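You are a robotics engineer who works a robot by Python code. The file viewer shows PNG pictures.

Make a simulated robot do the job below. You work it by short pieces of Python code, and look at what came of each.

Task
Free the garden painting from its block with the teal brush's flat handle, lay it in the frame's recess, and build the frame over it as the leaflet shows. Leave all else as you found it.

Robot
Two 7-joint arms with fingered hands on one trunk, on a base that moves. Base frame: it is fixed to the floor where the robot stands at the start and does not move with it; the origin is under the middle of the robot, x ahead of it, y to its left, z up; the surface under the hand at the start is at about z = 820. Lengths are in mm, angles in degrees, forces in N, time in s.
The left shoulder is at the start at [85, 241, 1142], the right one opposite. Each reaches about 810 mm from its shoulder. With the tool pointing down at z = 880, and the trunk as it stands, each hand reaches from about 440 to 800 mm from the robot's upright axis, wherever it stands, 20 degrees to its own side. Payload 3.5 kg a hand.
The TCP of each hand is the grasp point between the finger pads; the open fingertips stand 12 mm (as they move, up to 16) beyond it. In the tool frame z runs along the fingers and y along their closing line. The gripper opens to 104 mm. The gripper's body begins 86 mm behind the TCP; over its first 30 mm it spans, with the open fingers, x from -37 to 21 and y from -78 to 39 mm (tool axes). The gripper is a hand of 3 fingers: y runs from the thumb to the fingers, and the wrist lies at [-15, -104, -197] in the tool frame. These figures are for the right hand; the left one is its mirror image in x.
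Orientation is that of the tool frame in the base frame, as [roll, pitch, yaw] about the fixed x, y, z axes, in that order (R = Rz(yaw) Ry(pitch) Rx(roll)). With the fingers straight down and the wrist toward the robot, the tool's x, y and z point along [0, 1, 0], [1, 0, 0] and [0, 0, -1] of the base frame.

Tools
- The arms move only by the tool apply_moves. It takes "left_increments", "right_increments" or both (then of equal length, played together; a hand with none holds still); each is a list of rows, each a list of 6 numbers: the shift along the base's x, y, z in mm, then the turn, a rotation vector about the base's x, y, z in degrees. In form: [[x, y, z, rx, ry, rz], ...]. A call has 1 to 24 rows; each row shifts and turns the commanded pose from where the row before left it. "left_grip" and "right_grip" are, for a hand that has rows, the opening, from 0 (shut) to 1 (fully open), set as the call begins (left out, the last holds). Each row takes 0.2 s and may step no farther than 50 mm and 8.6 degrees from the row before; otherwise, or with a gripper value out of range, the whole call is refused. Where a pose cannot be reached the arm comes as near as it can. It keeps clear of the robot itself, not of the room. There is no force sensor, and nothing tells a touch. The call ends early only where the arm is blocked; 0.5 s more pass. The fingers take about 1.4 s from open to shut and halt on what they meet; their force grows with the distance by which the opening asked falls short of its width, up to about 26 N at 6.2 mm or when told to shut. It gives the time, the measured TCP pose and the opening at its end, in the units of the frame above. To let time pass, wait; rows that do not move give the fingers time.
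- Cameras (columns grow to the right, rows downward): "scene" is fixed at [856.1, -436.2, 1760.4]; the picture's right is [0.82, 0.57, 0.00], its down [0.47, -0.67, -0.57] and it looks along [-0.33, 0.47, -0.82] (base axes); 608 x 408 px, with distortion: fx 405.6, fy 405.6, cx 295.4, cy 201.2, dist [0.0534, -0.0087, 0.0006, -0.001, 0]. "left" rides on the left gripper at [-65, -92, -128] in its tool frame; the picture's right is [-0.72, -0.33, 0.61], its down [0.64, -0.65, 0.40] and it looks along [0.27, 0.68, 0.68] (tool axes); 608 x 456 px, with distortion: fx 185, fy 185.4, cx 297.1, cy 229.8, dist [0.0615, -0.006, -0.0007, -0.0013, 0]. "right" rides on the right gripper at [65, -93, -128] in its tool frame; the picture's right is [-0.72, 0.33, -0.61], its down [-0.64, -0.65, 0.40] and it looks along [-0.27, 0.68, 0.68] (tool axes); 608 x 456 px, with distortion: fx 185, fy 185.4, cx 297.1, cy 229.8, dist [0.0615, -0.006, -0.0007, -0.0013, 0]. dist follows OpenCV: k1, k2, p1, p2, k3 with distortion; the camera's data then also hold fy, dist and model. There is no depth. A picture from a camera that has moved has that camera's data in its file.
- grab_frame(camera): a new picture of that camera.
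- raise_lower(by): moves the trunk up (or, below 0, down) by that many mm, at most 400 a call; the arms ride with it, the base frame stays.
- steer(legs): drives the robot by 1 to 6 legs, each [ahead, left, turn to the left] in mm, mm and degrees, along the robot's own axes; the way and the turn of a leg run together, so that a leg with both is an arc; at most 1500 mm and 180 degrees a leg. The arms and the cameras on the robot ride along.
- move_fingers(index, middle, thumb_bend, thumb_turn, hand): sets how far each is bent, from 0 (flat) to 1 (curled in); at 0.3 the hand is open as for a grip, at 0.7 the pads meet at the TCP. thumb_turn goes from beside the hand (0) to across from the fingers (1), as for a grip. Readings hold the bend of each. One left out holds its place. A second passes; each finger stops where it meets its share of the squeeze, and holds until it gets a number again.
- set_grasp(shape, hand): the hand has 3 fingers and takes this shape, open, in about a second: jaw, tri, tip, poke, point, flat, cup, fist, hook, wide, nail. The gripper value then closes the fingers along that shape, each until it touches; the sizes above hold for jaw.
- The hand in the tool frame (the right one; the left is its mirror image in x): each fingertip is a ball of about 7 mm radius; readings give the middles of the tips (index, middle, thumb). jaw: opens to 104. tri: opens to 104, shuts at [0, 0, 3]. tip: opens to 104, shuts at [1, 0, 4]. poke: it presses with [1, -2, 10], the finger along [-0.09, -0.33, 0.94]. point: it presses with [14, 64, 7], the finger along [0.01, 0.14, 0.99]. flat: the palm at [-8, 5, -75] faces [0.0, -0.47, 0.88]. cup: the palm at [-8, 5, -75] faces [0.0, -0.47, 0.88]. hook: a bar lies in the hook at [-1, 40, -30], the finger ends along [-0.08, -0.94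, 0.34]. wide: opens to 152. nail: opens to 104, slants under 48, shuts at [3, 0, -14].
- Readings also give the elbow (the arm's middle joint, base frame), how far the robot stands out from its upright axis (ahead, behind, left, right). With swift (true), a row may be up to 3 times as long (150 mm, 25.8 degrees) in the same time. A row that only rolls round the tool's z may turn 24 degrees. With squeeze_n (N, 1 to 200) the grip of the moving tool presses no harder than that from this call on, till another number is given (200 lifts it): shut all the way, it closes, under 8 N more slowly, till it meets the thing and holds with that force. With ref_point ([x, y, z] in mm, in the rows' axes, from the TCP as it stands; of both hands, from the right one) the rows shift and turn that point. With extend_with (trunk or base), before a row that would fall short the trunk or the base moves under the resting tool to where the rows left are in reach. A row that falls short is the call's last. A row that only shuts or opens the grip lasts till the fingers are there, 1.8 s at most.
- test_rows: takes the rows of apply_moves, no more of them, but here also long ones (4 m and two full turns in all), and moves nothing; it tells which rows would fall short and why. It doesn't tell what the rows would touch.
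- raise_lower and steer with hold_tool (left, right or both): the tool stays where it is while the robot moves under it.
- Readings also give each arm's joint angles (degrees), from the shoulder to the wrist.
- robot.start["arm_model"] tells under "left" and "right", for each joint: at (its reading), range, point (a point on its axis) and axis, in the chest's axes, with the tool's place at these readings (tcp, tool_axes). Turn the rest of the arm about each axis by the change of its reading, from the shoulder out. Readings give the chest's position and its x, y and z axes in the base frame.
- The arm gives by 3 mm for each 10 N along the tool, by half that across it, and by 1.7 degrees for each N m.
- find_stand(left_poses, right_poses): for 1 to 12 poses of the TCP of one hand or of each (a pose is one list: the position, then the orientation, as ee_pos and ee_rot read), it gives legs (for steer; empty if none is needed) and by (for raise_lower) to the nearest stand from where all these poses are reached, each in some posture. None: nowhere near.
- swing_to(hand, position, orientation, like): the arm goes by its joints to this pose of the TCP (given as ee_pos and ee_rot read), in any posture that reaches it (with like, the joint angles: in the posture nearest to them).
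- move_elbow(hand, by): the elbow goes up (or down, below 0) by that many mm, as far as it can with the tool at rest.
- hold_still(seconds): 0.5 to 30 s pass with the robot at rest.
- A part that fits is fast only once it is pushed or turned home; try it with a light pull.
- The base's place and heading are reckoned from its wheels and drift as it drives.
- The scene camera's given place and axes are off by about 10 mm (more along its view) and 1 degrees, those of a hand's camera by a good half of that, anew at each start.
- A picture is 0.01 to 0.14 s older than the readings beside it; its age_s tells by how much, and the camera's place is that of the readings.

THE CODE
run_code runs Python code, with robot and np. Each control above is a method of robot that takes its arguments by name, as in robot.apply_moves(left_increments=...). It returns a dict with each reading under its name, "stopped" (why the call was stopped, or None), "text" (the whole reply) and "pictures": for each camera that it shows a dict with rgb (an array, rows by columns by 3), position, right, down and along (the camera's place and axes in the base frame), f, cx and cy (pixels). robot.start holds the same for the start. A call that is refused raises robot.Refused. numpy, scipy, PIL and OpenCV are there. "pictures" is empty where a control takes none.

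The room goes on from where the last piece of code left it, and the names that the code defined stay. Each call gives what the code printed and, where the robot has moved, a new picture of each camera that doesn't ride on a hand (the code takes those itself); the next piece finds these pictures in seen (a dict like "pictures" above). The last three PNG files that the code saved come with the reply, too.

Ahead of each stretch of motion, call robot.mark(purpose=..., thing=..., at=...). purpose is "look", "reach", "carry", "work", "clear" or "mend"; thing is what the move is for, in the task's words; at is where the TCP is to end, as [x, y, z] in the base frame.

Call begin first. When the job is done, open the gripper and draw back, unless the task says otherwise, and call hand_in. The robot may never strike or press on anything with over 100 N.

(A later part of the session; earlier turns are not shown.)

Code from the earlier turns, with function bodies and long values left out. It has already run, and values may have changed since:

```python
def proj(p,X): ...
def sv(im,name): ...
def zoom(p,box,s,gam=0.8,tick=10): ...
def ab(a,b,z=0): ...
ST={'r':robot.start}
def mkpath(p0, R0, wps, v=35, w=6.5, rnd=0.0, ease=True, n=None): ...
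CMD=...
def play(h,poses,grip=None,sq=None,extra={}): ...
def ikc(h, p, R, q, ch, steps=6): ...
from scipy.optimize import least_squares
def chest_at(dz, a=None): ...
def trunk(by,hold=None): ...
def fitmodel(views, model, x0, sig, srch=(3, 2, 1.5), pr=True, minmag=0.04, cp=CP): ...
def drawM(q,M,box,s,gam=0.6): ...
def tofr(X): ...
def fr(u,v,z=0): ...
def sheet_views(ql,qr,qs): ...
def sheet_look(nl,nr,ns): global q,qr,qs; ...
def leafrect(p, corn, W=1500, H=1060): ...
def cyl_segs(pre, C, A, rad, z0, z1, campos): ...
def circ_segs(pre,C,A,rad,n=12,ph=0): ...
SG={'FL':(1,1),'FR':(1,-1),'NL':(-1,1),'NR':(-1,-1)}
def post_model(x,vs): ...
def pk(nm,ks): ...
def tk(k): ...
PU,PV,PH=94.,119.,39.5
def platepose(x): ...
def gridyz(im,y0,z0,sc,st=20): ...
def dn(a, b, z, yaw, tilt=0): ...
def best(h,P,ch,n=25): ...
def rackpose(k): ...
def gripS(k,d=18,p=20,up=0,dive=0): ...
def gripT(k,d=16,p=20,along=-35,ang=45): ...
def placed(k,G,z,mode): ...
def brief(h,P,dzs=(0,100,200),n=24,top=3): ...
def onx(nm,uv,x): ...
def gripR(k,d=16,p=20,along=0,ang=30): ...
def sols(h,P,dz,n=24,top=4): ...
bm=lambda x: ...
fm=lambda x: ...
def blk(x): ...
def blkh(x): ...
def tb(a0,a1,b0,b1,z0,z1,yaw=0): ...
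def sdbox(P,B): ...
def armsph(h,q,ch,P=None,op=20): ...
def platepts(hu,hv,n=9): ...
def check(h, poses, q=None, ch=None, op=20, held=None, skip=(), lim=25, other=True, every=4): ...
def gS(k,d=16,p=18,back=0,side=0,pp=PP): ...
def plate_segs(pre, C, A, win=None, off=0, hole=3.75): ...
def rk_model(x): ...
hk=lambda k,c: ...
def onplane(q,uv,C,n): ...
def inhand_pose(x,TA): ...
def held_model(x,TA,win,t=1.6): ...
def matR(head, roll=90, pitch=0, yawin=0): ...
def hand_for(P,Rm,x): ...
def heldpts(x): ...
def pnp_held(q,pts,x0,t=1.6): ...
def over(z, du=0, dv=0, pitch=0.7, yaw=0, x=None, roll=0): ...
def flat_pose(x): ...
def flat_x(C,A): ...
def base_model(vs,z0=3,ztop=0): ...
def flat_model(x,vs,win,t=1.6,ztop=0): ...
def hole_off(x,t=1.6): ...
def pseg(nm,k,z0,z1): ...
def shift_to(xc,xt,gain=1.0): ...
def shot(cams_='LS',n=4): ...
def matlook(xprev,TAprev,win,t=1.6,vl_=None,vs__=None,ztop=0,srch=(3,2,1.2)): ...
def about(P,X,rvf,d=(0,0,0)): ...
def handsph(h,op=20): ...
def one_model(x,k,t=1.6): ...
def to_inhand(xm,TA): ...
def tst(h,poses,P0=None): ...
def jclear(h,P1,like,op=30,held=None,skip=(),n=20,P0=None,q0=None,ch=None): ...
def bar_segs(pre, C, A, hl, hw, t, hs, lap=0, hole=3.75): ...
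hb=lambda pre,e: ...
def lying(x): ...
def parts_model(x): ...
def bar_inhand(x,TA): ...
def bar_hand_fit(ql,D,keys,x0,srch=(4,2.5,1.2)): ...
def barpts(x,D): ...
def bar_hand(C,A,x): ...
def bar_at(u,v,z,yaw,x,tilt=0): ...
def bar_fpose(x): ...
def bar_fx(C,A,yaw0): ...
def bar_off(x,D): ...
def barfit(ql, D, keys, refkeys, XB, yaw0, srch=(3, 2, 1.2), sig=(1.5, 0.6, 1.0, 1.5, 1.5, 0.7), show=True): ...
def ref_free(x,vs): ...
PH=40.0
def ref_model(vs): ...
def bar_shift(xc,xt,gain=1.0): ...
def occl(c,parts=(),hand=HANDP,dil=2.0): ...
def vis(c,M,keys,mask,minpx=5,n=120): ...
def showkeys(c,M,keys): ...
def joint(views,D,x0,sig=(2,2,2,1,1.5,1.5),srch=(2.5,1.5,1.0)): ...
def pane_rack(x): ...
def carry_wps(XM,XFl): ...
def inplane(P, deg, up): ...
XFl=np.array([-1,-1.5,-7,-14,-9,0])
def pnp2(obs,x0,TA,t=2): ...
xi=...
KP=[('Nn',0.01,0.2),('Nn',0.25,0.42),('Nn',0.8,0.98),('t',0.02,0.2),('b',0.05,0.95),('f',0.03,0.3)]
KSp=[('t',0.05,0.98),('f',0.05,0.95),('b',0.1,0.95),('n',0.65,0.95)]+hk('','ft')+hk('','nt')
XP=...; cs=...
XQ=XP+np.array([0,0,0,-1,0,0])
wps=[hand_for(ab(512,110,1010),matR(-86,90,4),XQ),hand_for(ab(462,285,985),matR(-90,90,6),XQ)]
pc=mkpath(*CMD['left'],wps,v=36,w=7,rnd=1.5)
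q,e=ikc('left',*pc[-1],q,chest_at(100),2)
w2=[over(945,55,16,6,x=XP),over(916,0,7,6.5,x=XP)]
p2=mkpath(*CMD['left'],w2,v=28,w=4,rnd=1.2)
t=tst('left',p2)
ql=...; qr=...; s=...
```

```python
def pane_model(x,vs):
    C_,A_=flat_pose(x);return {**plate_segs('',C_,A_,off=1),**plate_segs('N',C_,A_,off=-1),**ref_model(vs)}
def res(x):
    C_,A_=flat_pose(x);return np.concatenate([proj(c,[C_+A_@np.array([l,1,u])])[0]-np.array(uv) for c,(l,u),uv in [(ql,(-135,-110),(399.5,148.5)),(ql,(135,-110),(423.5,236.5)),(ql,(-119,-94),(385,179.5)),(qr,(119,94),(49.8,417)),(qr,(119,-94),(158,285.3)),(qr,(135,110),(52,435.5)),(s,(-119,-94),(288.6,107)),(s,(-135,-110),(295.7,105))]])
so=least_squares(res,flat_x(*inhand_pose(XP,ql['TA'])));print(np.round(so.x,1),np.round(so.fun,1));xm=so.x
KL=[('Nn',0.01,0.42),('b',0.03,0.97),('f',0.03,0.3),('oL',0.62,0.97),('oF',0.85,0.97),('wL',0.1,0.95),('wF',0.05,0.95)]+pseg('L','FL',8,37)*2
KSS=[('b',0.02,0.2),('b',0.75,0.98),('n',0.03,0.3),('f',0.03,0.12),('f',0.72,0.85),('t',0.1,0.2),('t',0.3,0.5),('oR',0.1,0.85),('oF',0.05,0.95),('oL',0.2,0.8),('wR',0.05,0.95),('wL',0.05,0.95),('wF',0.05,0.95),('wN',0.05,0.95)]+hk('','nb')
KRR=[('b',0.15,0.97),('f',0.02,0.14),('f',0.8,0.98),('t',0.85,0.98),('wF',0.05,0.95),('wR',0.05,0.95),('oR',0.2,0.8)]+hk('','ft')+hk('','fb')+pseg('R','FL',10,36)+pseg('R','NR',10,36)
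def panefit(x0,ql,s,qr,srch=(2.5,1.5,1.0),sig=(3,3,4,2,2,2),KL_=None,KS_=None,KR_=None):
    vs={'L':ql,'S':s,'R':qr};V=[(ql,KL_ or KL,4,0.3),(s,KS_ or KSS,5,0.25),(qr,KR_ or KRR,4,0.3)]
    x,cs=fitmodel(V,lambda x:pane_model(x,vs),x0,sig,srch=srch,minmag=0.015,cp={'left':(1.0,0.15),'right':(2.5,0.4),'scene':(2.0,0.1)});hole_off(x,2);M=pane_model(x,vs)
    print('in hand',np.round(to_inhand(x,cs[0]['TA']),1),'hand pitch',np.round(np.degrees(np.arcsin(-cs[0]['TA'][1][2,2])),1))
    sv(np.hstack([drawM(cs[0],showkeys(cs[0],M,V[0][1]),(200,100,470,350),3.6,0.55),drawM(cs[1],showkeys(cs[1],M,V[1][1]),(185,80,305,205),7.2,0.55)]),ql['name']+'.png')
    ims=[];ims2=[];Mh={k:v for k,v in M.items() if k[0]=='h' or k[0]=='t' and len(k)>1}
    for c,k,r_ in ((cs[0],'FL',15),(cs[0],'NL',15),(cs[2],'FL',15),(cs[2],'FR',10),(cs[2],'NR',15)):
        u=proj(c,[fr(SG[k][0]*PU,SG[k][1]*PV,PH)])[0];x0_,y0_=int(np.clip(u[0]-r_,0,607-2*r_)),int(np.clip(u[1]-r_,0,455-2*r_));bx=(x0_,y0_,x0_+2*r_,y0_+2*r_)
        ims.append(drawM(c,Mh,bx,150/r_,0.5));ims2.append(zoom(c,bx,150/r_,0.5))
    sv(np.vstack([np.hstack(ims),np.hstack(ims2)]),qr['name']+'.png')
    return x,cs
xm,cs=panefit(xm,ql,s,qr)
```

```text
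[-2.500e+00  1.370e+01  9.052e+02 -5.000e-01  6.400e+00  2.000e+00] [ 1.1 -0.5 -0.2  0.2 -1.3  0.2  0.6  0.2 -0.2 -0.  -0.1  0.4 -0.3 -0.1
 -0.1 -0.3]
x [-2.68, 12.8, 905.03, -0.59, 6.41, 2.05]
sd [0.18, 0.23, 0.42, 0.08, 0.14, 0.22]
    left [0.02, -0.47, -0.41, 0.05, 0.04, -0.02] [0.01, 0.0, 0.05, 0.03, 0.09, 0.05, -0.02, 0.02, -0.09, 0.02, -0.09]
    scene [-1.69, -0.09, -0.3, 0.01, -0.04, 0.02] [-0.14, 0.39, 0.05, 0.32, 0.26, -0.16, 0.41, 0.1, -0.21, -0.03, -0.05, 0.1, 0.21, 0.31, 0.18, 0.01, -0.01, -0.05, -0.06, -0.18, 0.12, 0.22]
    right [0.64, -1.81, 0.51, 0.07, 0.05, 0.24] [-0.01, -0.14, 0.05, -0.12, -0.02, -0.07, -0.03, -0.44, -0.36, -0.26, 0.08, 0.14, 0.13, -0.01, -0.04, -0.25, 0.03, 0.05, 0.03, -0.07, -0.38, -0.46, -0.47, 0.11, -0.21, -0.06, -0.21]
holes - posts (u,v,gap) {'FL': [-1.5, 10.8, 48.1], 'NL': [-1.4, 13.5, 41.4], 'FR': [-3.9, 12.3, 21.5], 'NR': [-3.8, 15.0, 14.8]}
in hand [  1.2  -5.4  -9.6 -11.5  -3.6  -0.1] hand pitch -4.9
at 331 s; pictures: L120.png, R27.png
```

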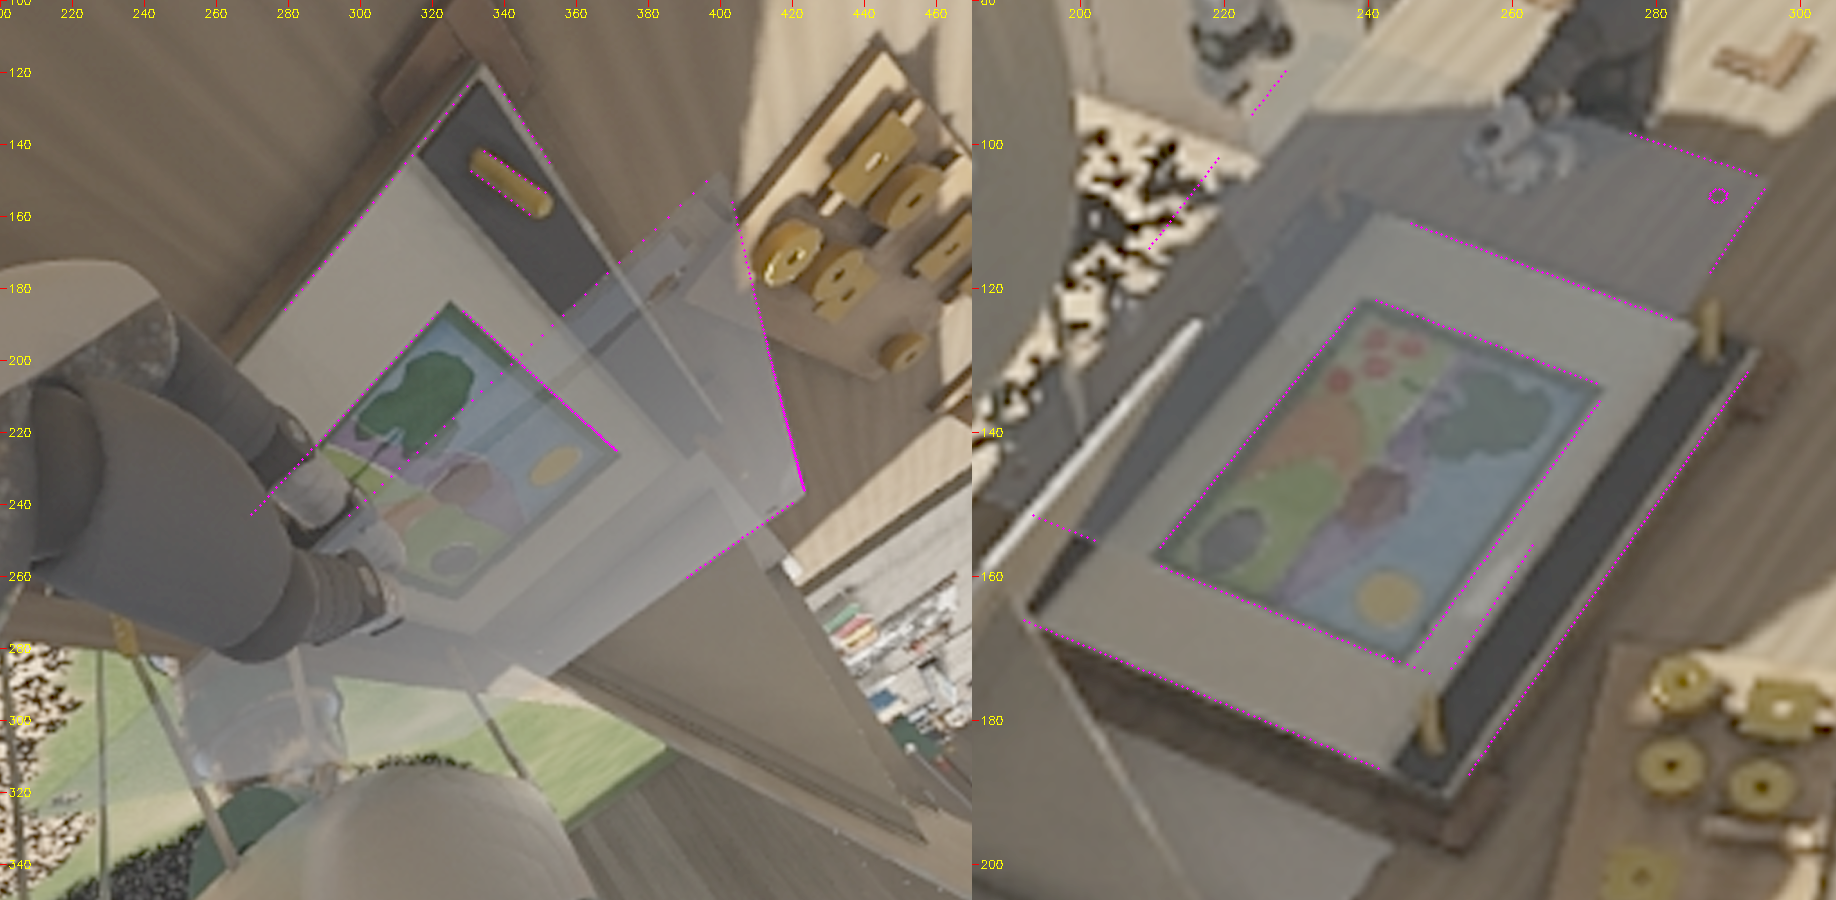

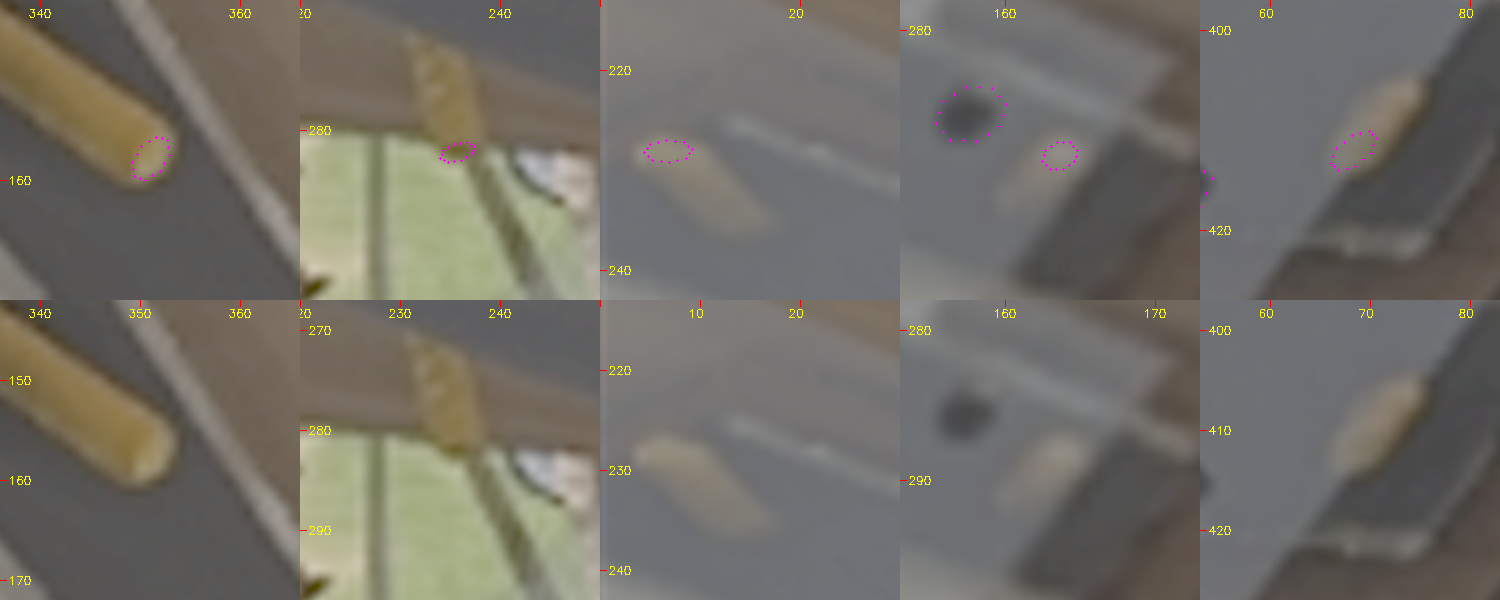

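```python
xt=np.array([0,7.5,886.0,0,5.0,0.])
play('left',[shift_to(xm,xt,f) for f in (0.15,0.4,0.65,0.87,1)]);print(ST['r']['left_fingertips'])
def predict(xprev,TAprev,TA):
    C_,A_=flat_pose(xprev);D=TA[1]@TAprev[1].T;return flat_x(TA[0]+D@(C_-TAprev[0]),D@A_)
TAp=ql['TA'];ql,s,qr=shot('LSR',4)
xm,cs=panefit(predict(xm,TAp,ql['TA']),ql,s,qr,srch=(3,2,1.2))
```

```text
t 332.3 stopped None base [-1.9, -2.5, 0.1] chest [35.7, 0.2, 1246.7]
  left [231.2, 292.7, 894.0] [-83.8, 0.3, -175.3] w 0.2 q [41.4, 89.9, -97.6, 104.8, -14.3, 46.4, -143.5] elb [69.2, 540.3, 1218.2]
  ab [269.7 257.7 894. ] err [-1.6  2.7  3.1] [ 0.26 -0.05 -0.01]
[[-5.0, 1.8, 4.2], [9.7, 5.1, 3.6], [2.4, -7.6, 2.9]]
['L121', 'S66', 'R28']
x [2.68, 6.89, 890.37, 0.94, 3.46, 2.18]
sd [0.25, 0.28, 0.65, 0.11, 0.22, 0.43]
    left [-0.6, 0.57, -0.78, 0.04, 0.02, 0.01] [-0.0, -0.12, -0.28, 0.04, -0.04, -0.15, -0.0, 0.07, -0.08, 0.07, -0.08]
    scene [-1.63, 0.4, -1.43, 0.02, -0.02, 0.03] [-0.86, -0.59, -0.48, -0.27, 0.62, 0.46, -0.7, 0.1, -0.28, -0.07, -0.12, 0.05, 0.13, 0.22, -0.44, -0.31, -0.08, -0.34]
    right [-0.1, -1.36, -0.29, 0.04, -0.02, 0.19] [0.03, 0.43, -0.03, -0.05, 0.04, -0.04, 0.05, -0.33, -0.15, -0.64, -0.28, -0.11, -0.22, -0.42, -0.25, 0.55, -0.62, -0.62, -0.28, 0.21, -0.38, -0.02, 0.02, -0.49, -0.08, -0.18]
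holes - posts (u,v,gap) {'FL': [0.7, 8.0, 27.5], 'NL': [0.8, 5.4, 20.4], 'FR': [4.6, 8.5, 13.2], 'NR': [4.7, 5.9, 6.0]}
in hand [  0.3  -5.6 -10.1  -9.7  -4.5   2. ] hand pitch -6.1
at 332 s; pictures: scene, L121.png, R28.png
```

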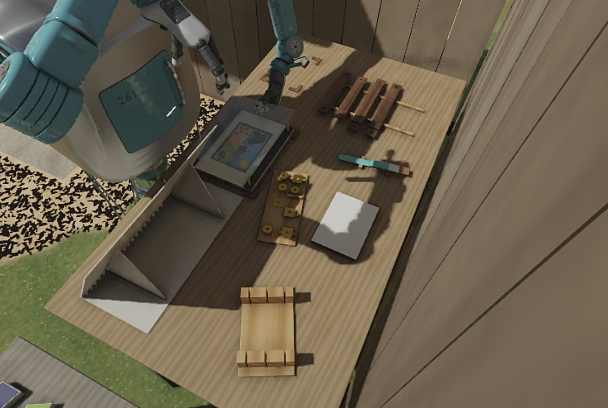

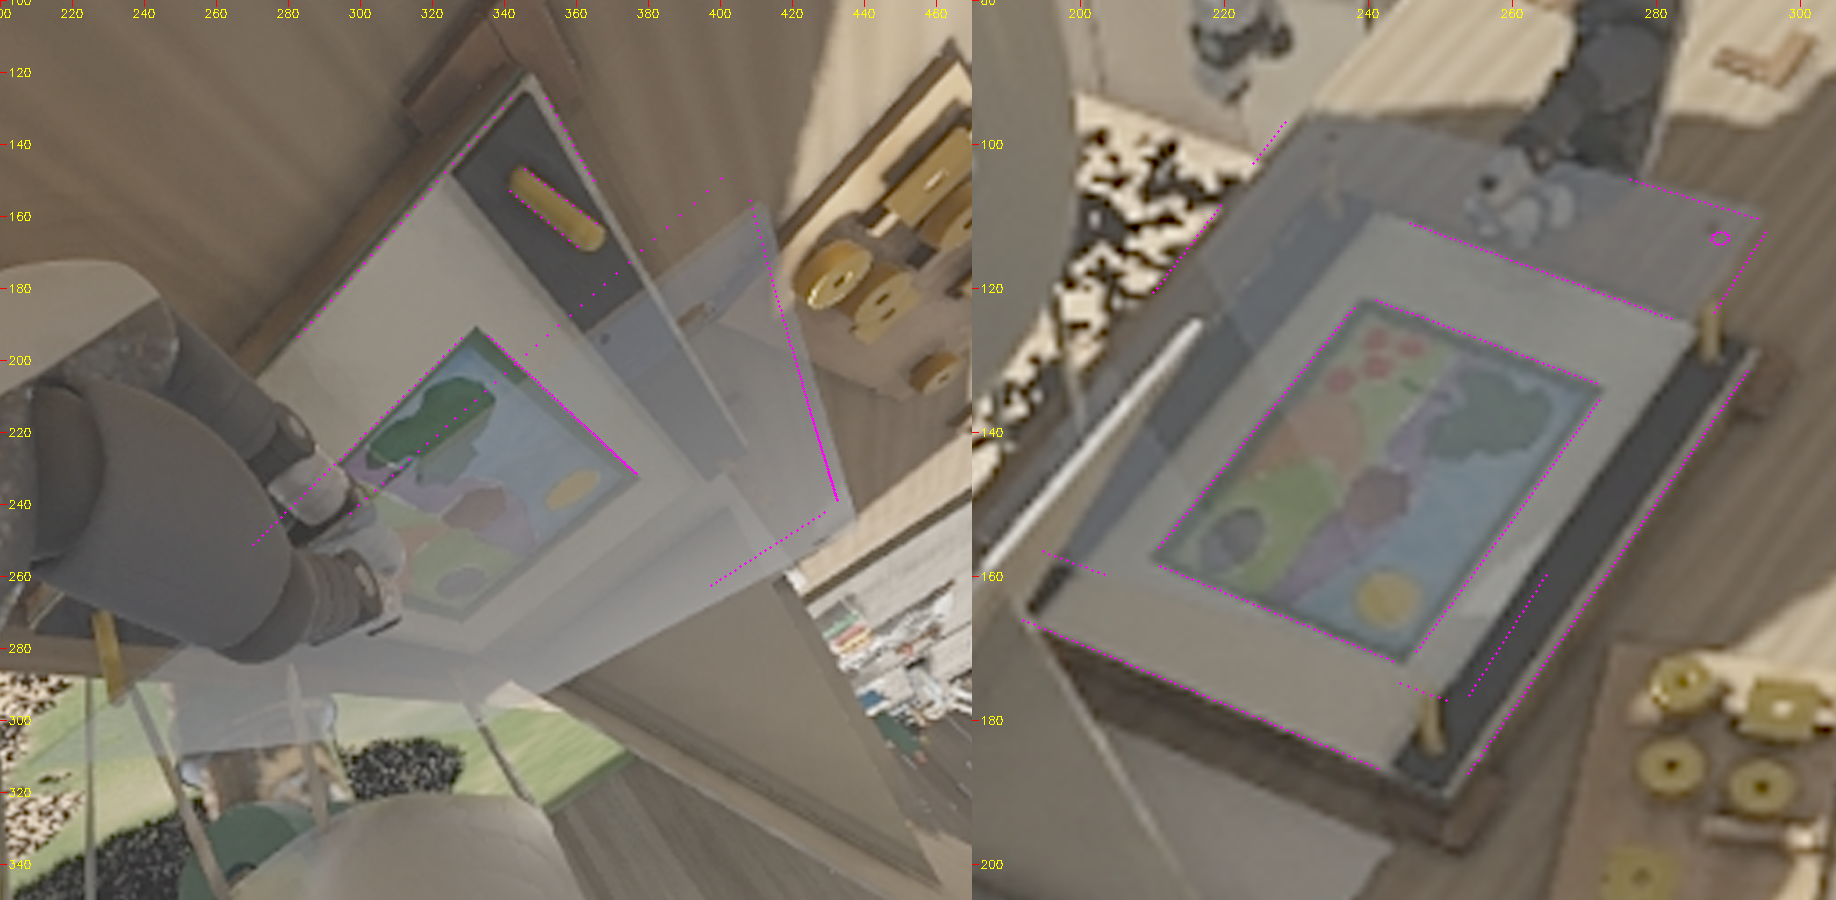

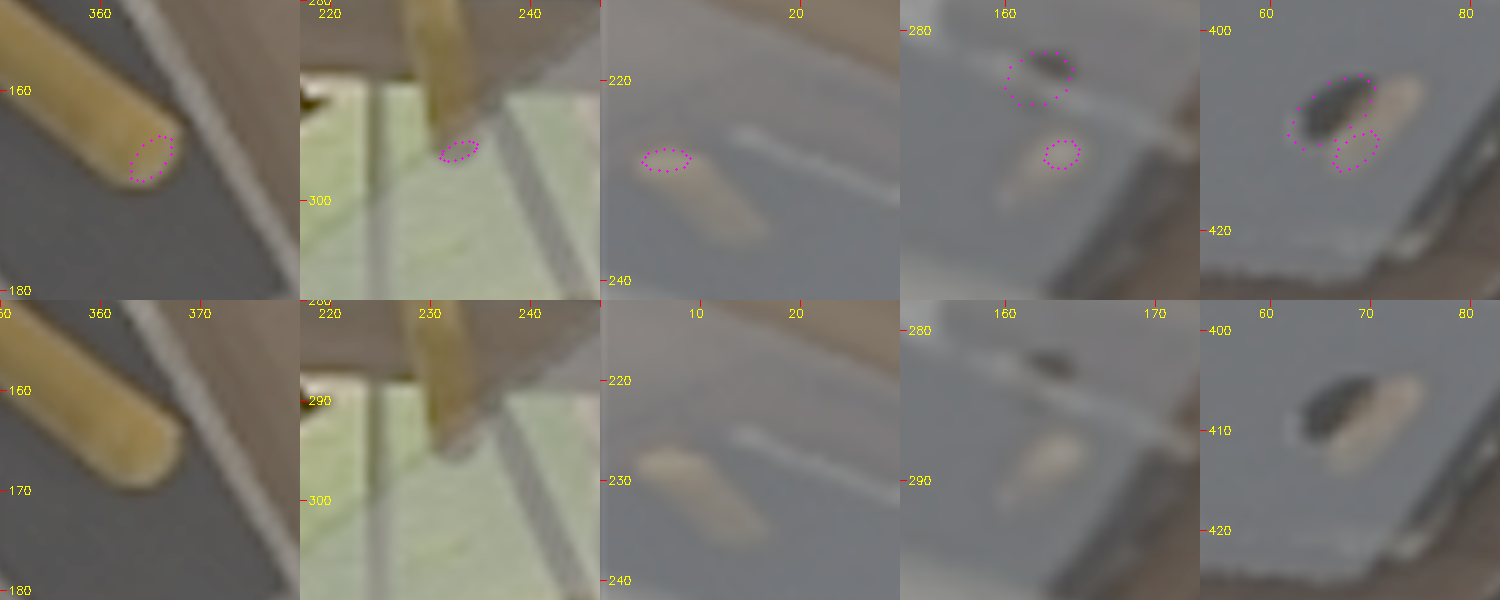

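```python
def panepnp(obs,x0):
    def res(x):
        C_,A_=flat_pose(x);return np.concatenate([proj(c,[C_+A_@np.array([l,1,u])])[0]-np.array(uv) for c,(l,u),uv in obs])
    so=least_squares(res,x0);print(np.round(so.x,1).tolist(),np.round(so.fun,1).tolist());return so.x
cl,cS,cr=cs
xm=panepnp([(cl,(-135,-110),(413,156)),(cl,(135,-110),(438,245)),(cl,(-119,-94),(395,186)),(cr,(119,94),(66.5,408.3)),(cr,(119,-94),(163,282.5)),(cS,(-119,-94),(288,111.8)),(cS,(-119,94),(235,98.8)),(cS,(-135,-110),(294.6,109))],xm)
xm,cs=panefit(xm,ql,s,qr,srch=(2,1.5,1.0))
```

```text
[2.1, 6.0, 891.3, 0.8, 2.5, 6.3] [0.9, -0.5, -0.1, 0.5, -1.4, 0.7, 0.3, -0.3, 0.1, 0.7, 0.4, -0.0, -0.1, -0.8, 0.9, 0.5]
x [1.21, 6.41, 891.42, 0.86, 2.22, 6.97]
sd [0.15, 0.24, 0.39, 0.08, 0.13, 0.21]
    left [-0.41, 0.44, -1.03, 0.03, 0.04, -0.03] [-0.03, 0.0, -0.13, 0.05, 0.0, -0.09, 0.01, 0.09, -0.09, 0.09, -0.09]
    scene [-1.32, 0.36, -1.0, 0.03, -0.04, 0.05] [0.17, -0.12, 0.13, -0.26, 0.3, -0.82, -0.18, 0.12, -0.28, -0.02, -0.09, 0.09, 0.07, 0.17, 0.45, 0.41, 0.34, 0.22, -0.18, -0.44, 0.04, 0.34]
    right [-0.46, -2.01, 1.29, 0.1, -0.03, 0.15] [-0.01, -0.07, -0.05, -0.12, 0.05, -0.02, -0.01, -0.38, -0.26, -0.6, -0.43, 0.06, 0.11, 0.04, -0.11, -0.69, -0.53, -0.45, -0.34, 0.18, 0.24, 0.27, -0.23, 0.03, -0.29, 0.02, -0.09]
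holes - posts (u,v,gap) {'FL': [-1.1, 7.3, 33.8], 'NL': [0.3, 5.4, 11.0], 'FR': [2.4, 7.5, 24.6], 'NR': [3.8, 5.6, 1.8]}
in hand [ 1.6 -4.2 -9.9 -8.6 -4.2  6.9] hand pitch -6.1
at 332 s; pictures: L121.png, R28.png
```

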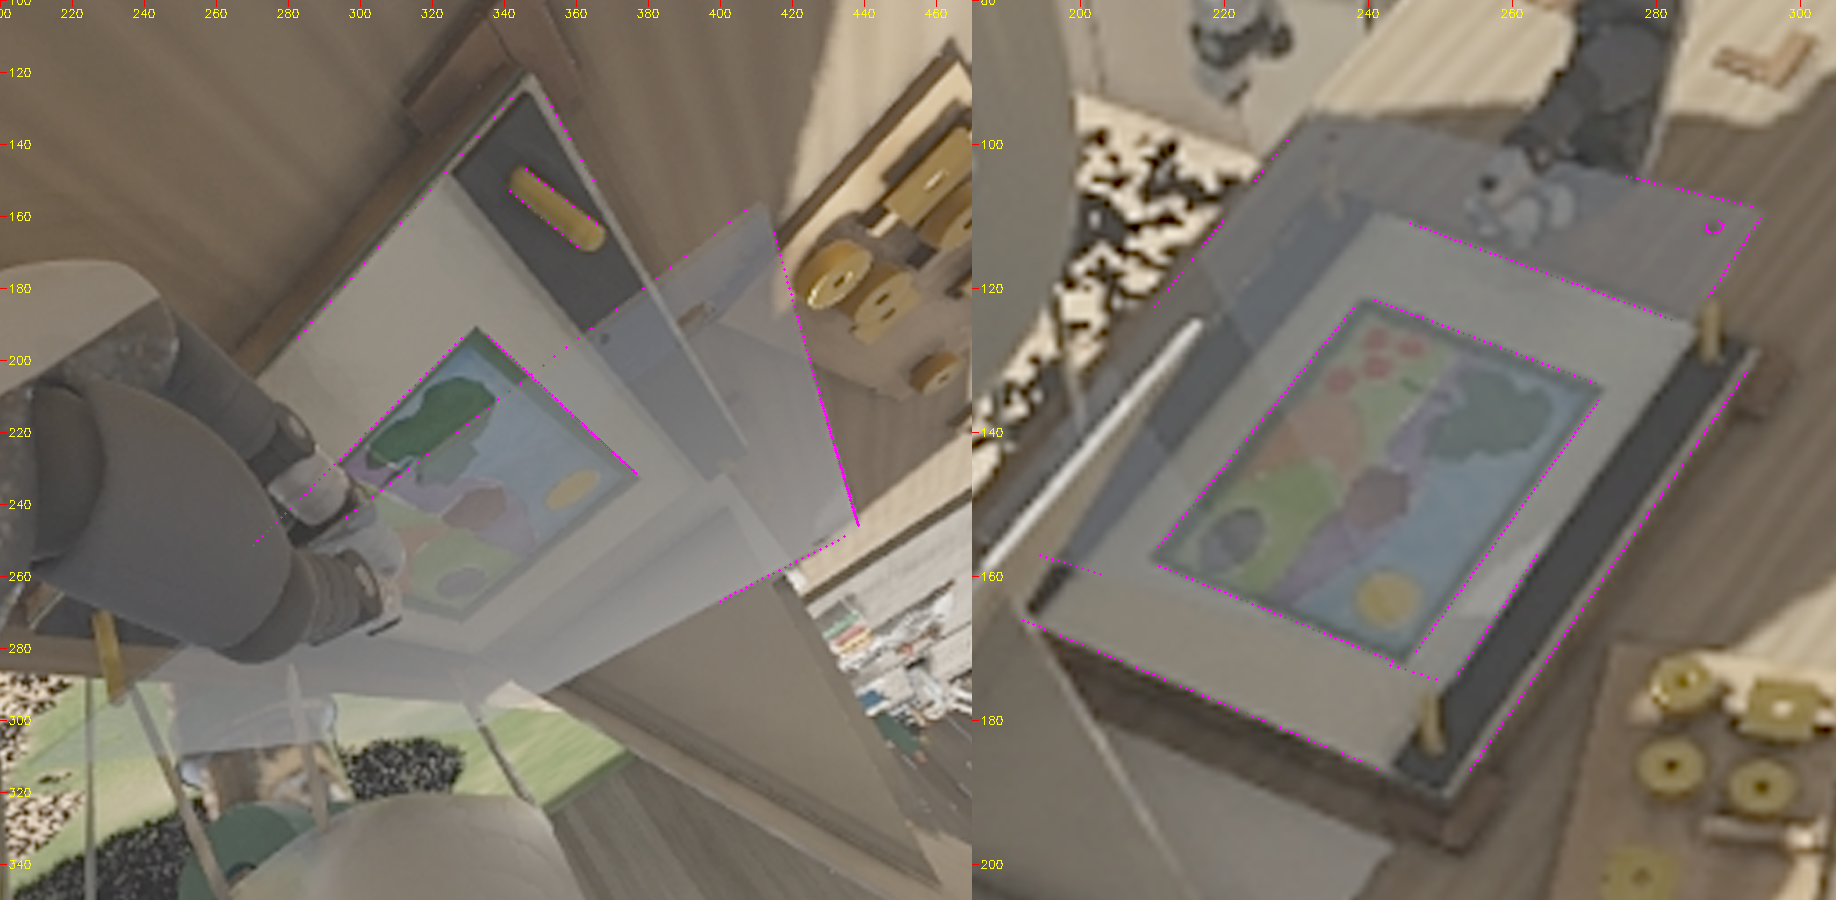

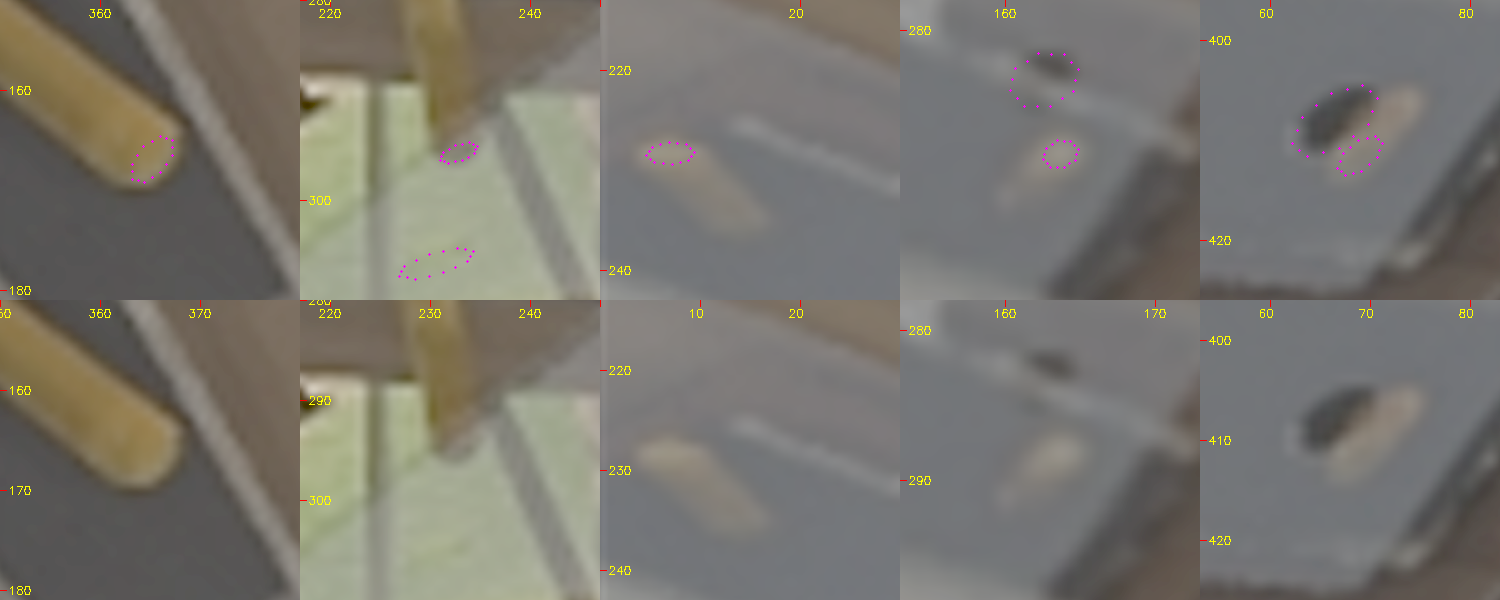

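```python
P=CMD['left'];X=P[0]+P[1]@np.array([2,-2,3.5])
po=[about(P,X,(2*1.0,0.5,-0.1),(0,0.3,-1)),about(P,X,(5.5,1.3,-0.3),(0,0.7,-3.5)),about(P,X,(9.5,2,-0.5),(0,1,-6.5)),about(P,X,(13,2.5,-0.6),(0,1,-9)),about(P,X,(15,2.5,-0.6),(0,1,-10))]
print(tst('left',po));play('left',po);print(ST['r']['left_fingertips'])
ql,s,qr=shot('LSR',4)
zp=(ql['TA'][0]+ql['TA'][1]@np.array([2,-2,3.5]))[2];pit=np.degrees(np.arctan((zp-873.6)/228));x0=np.array([1,7,873.6+126*np.tan(np.radians(pit)),0.3,pit,0]);print(x0)
xm,cs=panefit(x0,ql,s,qr,srch=(5,3,2,1.0))
```

```text
every row is in reach
t 333.7 stopped None base [-1.9, -2.5, 0.1] chest [35.7, 0.2, 1246.7]
  left [231.8, 294.2, 884.0] [-98.3, -3.3, -175.2] w 0.2 q [42.1, 94.6, -92.4, 115.0, -40.4, 36.5, -114.7] elb [56.7, 545.0, 1240.2]
  ab [270.5 259.1 884. ] err [-0.7  2.6  2.3] [-0.03  0.05  0.31]
[[-4.1, 3.9, 4.0], [9.7, 5.1, 3.6], [1.6, -6.0, 2.2]]
['L122', 'S67', 'R29']
[1.00000000e+00 7.00000000e+00 8.80567984e+02 3.00000000e-01
 3.16531603e+00 0.00000000e+00]
x [1.44, 7.29, 880.71, 1.06, 2.53, 0.49]
sd [0.14, 0.2, 0.47, 0.07, 0.15, 0.28]
    left [-0.45, 0.5, -0.09, -0.02, 0.0, -0.06] [0.13, 0.02, -0.04, 0.06, 0.06, 0.01, 0.0, 0.14, -0.0, 0.14, -0.0]
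    scene [-1.43, 0.01, -0.9, 0.04, -0.05, 0.04] [0.0, -0.0, 0.21, -0.31, 0.38, -0.51, -0.49, 0.09, -0.32, -0.04, -0.09, 0.09, 0.1, 0.19, 0.55, -0.15, -0.27, 0.08, 0.02, -0.11, 0.18, 0.43]
    right [-0.18, -1.75, 0.61, 0.07, -0.04, 0.23] [0.1, -0.09, -0.14, -0.06, 0.04, -0.1, -0.01, -0.37, -0.3, -0.4, -0.06, 0.05, 0.05, -0.24, -0.22, 0.31, 0.11, 0.01, 0.03, -0.26, -0.72, -0.76, -0.33, 0.1, -0.18, -0.01, -0.09]
holes - posts (u,v,gap) {'FL': [-0.8, 8.9, 13.2], 'NL': [-0.7, 5.5, 11.6], 'FR': [3.6, 9.2, 2.7], 'NR': [3.7, 5.8, 1.1]}
in hand [  1.9   0.1 -10.2   5.8  -5.1   3.3] hand pitch 8.2
at 334 s; pictures: scene, L122.png, R29.png
```

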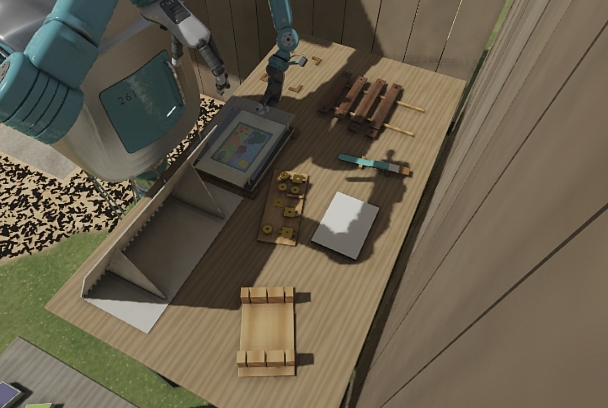

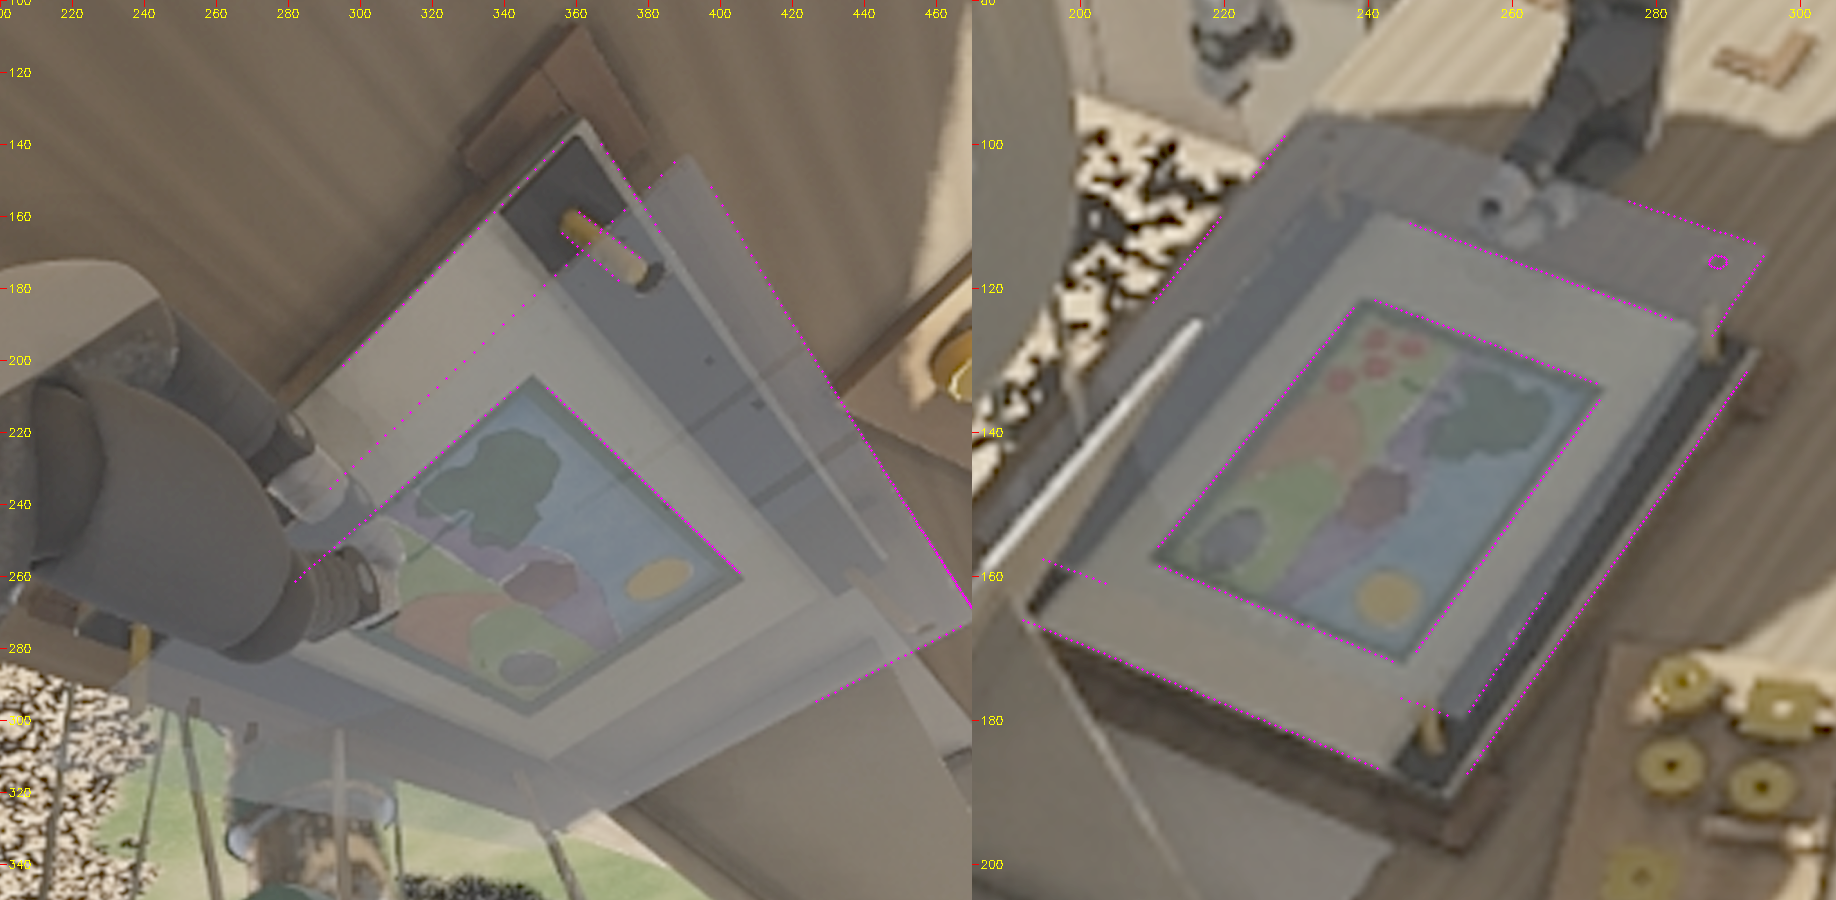

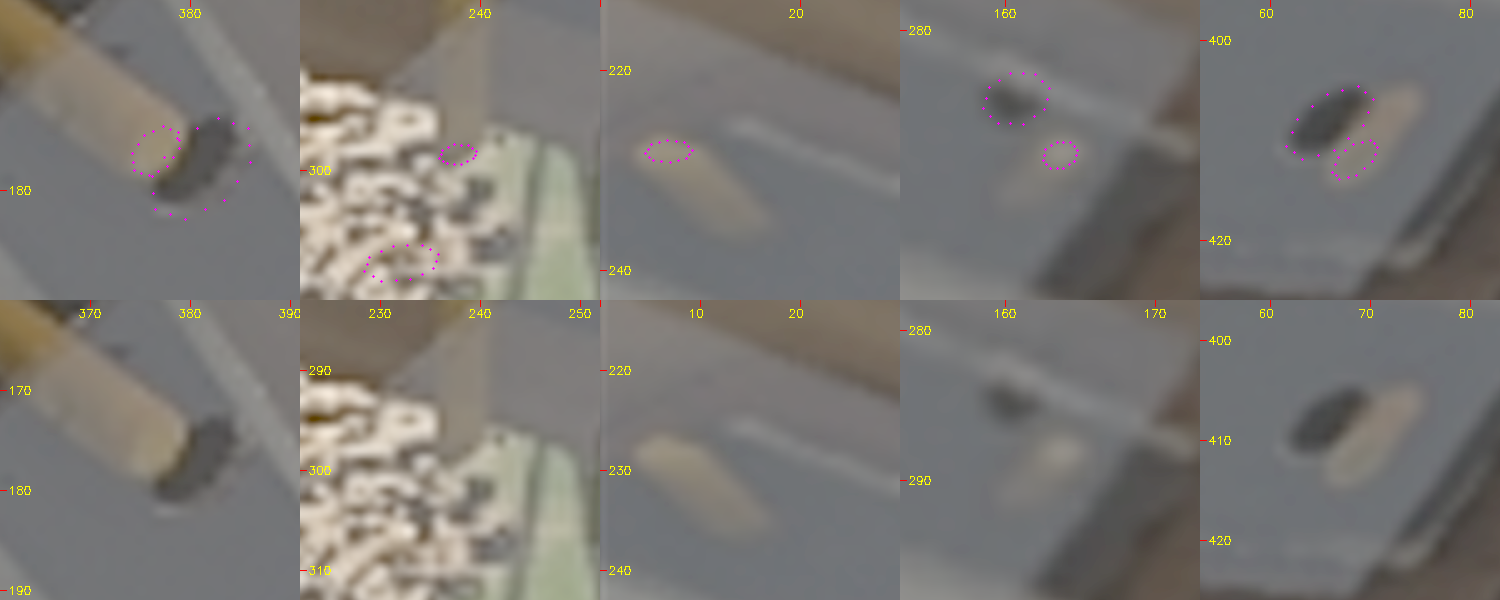

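```python
P=CMD['left'];X=P[0]+P[1]@np.array([2,-1,3.5])
po=[about(P,X,(1.5,0,-0.8),(0.2,0,-1)),about(P,X,(4,0,-1.8),(0.4,-0.4,-3.5)),about(P,X,(6.5,0,-2.4),(0.6,-1,-6)),about(P,X,(8,0,-2.5),(0.7,-1.5,-7.5))]
print(tst('left',po));play('left',po);print(ST['r']['left_fingertips'])
def pane_guess(xm,TAp,TA):
    pp=np.array([2,-1,3.5]);d=tofr(TA[0]+TA[1]@pp)-tofr(TAp[0]+TAp[1]@pp);x=xm.copy()
    x[0]+=d[0]/2;x[1]+=d[1];x[2]+=d[2]/2;x[3]-=np.degrees(d[0]/230);x[4]+=np.degrees(d[2]/230);return x
TAp=ql['TA'];ql,s,qr=shot('LSR',4)
KL=[('Nn',0.01,0.42),('b',0.03,0.97),('f',0.03,0.3),('f',0.5,0.95),('t',0.3,0.95),('oL',0.62,0.97),('oF',0.85,0.97),('wL',0.35,0.95),('wF',0.05,0.95),('wR',0.05,0.95)]+pseg('L','FL',8,30)*2
xm,cs=panefit(pane_guess(xm,TAp,ql['TA']),ql,s,qr,srch=(3,2,1.0))
```

```text
every row is in reach
t 334.8 stopped None base [-1.9, -2.5, 0.1] chest [35.7, 0.2, 1246.7]
  left [231.9, 295.1, 878.0] [-106.3, -4.0, -177.8] w 0.2 q [41.5, 94.6, -87.7, 119.2, -60.5, 36.4, -95.0] elb [58.6, 543.3, 1242.8]
  ab [270.7 260.  878. ] err [-1.3  5.   3.3] [-0.02  0.06 -0.29]
[[-4.4, 4.2, 3.2], [9.7, 5.1, 3.6], [1.2, -5.6, 1.3]]
['L123', 'S68', 'R30']
x [1.91, 7.19, 875.24, 0.2, 0.84, -0.09]
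sd [0.12, 0.17, 0.22, 0.06, 0.09, 0.13]
    left [-0.39, 0.49, -0.32, -0.08, 0.07, 0.17] [0.01, 0.02, 0.04, -0.09, -0.04, -0.01, 0.01, -0.03, 0.08, 0.04, 0.1, 0.06, 0.1, 0.06]
    scene [-1.74, 0.12, -1.04, 0.03, -0.05, 0.03] [0.27, 0.05, 0.1, -0.13, 0.25, 0.03, -0.16, 0.12, -0.31, -0.07, -0.07, 0.09, 0.09, 0.17, 0.29, 0.4, 0.22, 0.02, -0.02, -0.41, -0.05, 0.33]
    right [0.24, -1.09, 0.98, -0.0, 0.01, 0.25] [0.02, -0.16, -0.1, -0.11, -0.01, -0.06, -0.01, 0.13, -0.44, -0.48, -0.17, 0.1, 0.09, -0.35, 0.03, 0.18, 0.06, -0.0, 0.04, 0.03, -0.25, -0.35, -0.34, 0.15, -0.23, -0.28, -0.06]
holes - posts (u,v,gap) {'FL': [1.5, 7.5, 3.2], 'NL': [1.5, 6.9, 3.5], 'FR': [2.3, 7.5, -0.3], 'NR': [2.3, 6.9, 0.1]}
in hand [ 1.5  3.9 -9.2 15.6 -6.7  3. ] hand pitch 16.2
at 335 s; pictures: scene, L123.png, R30.png
```

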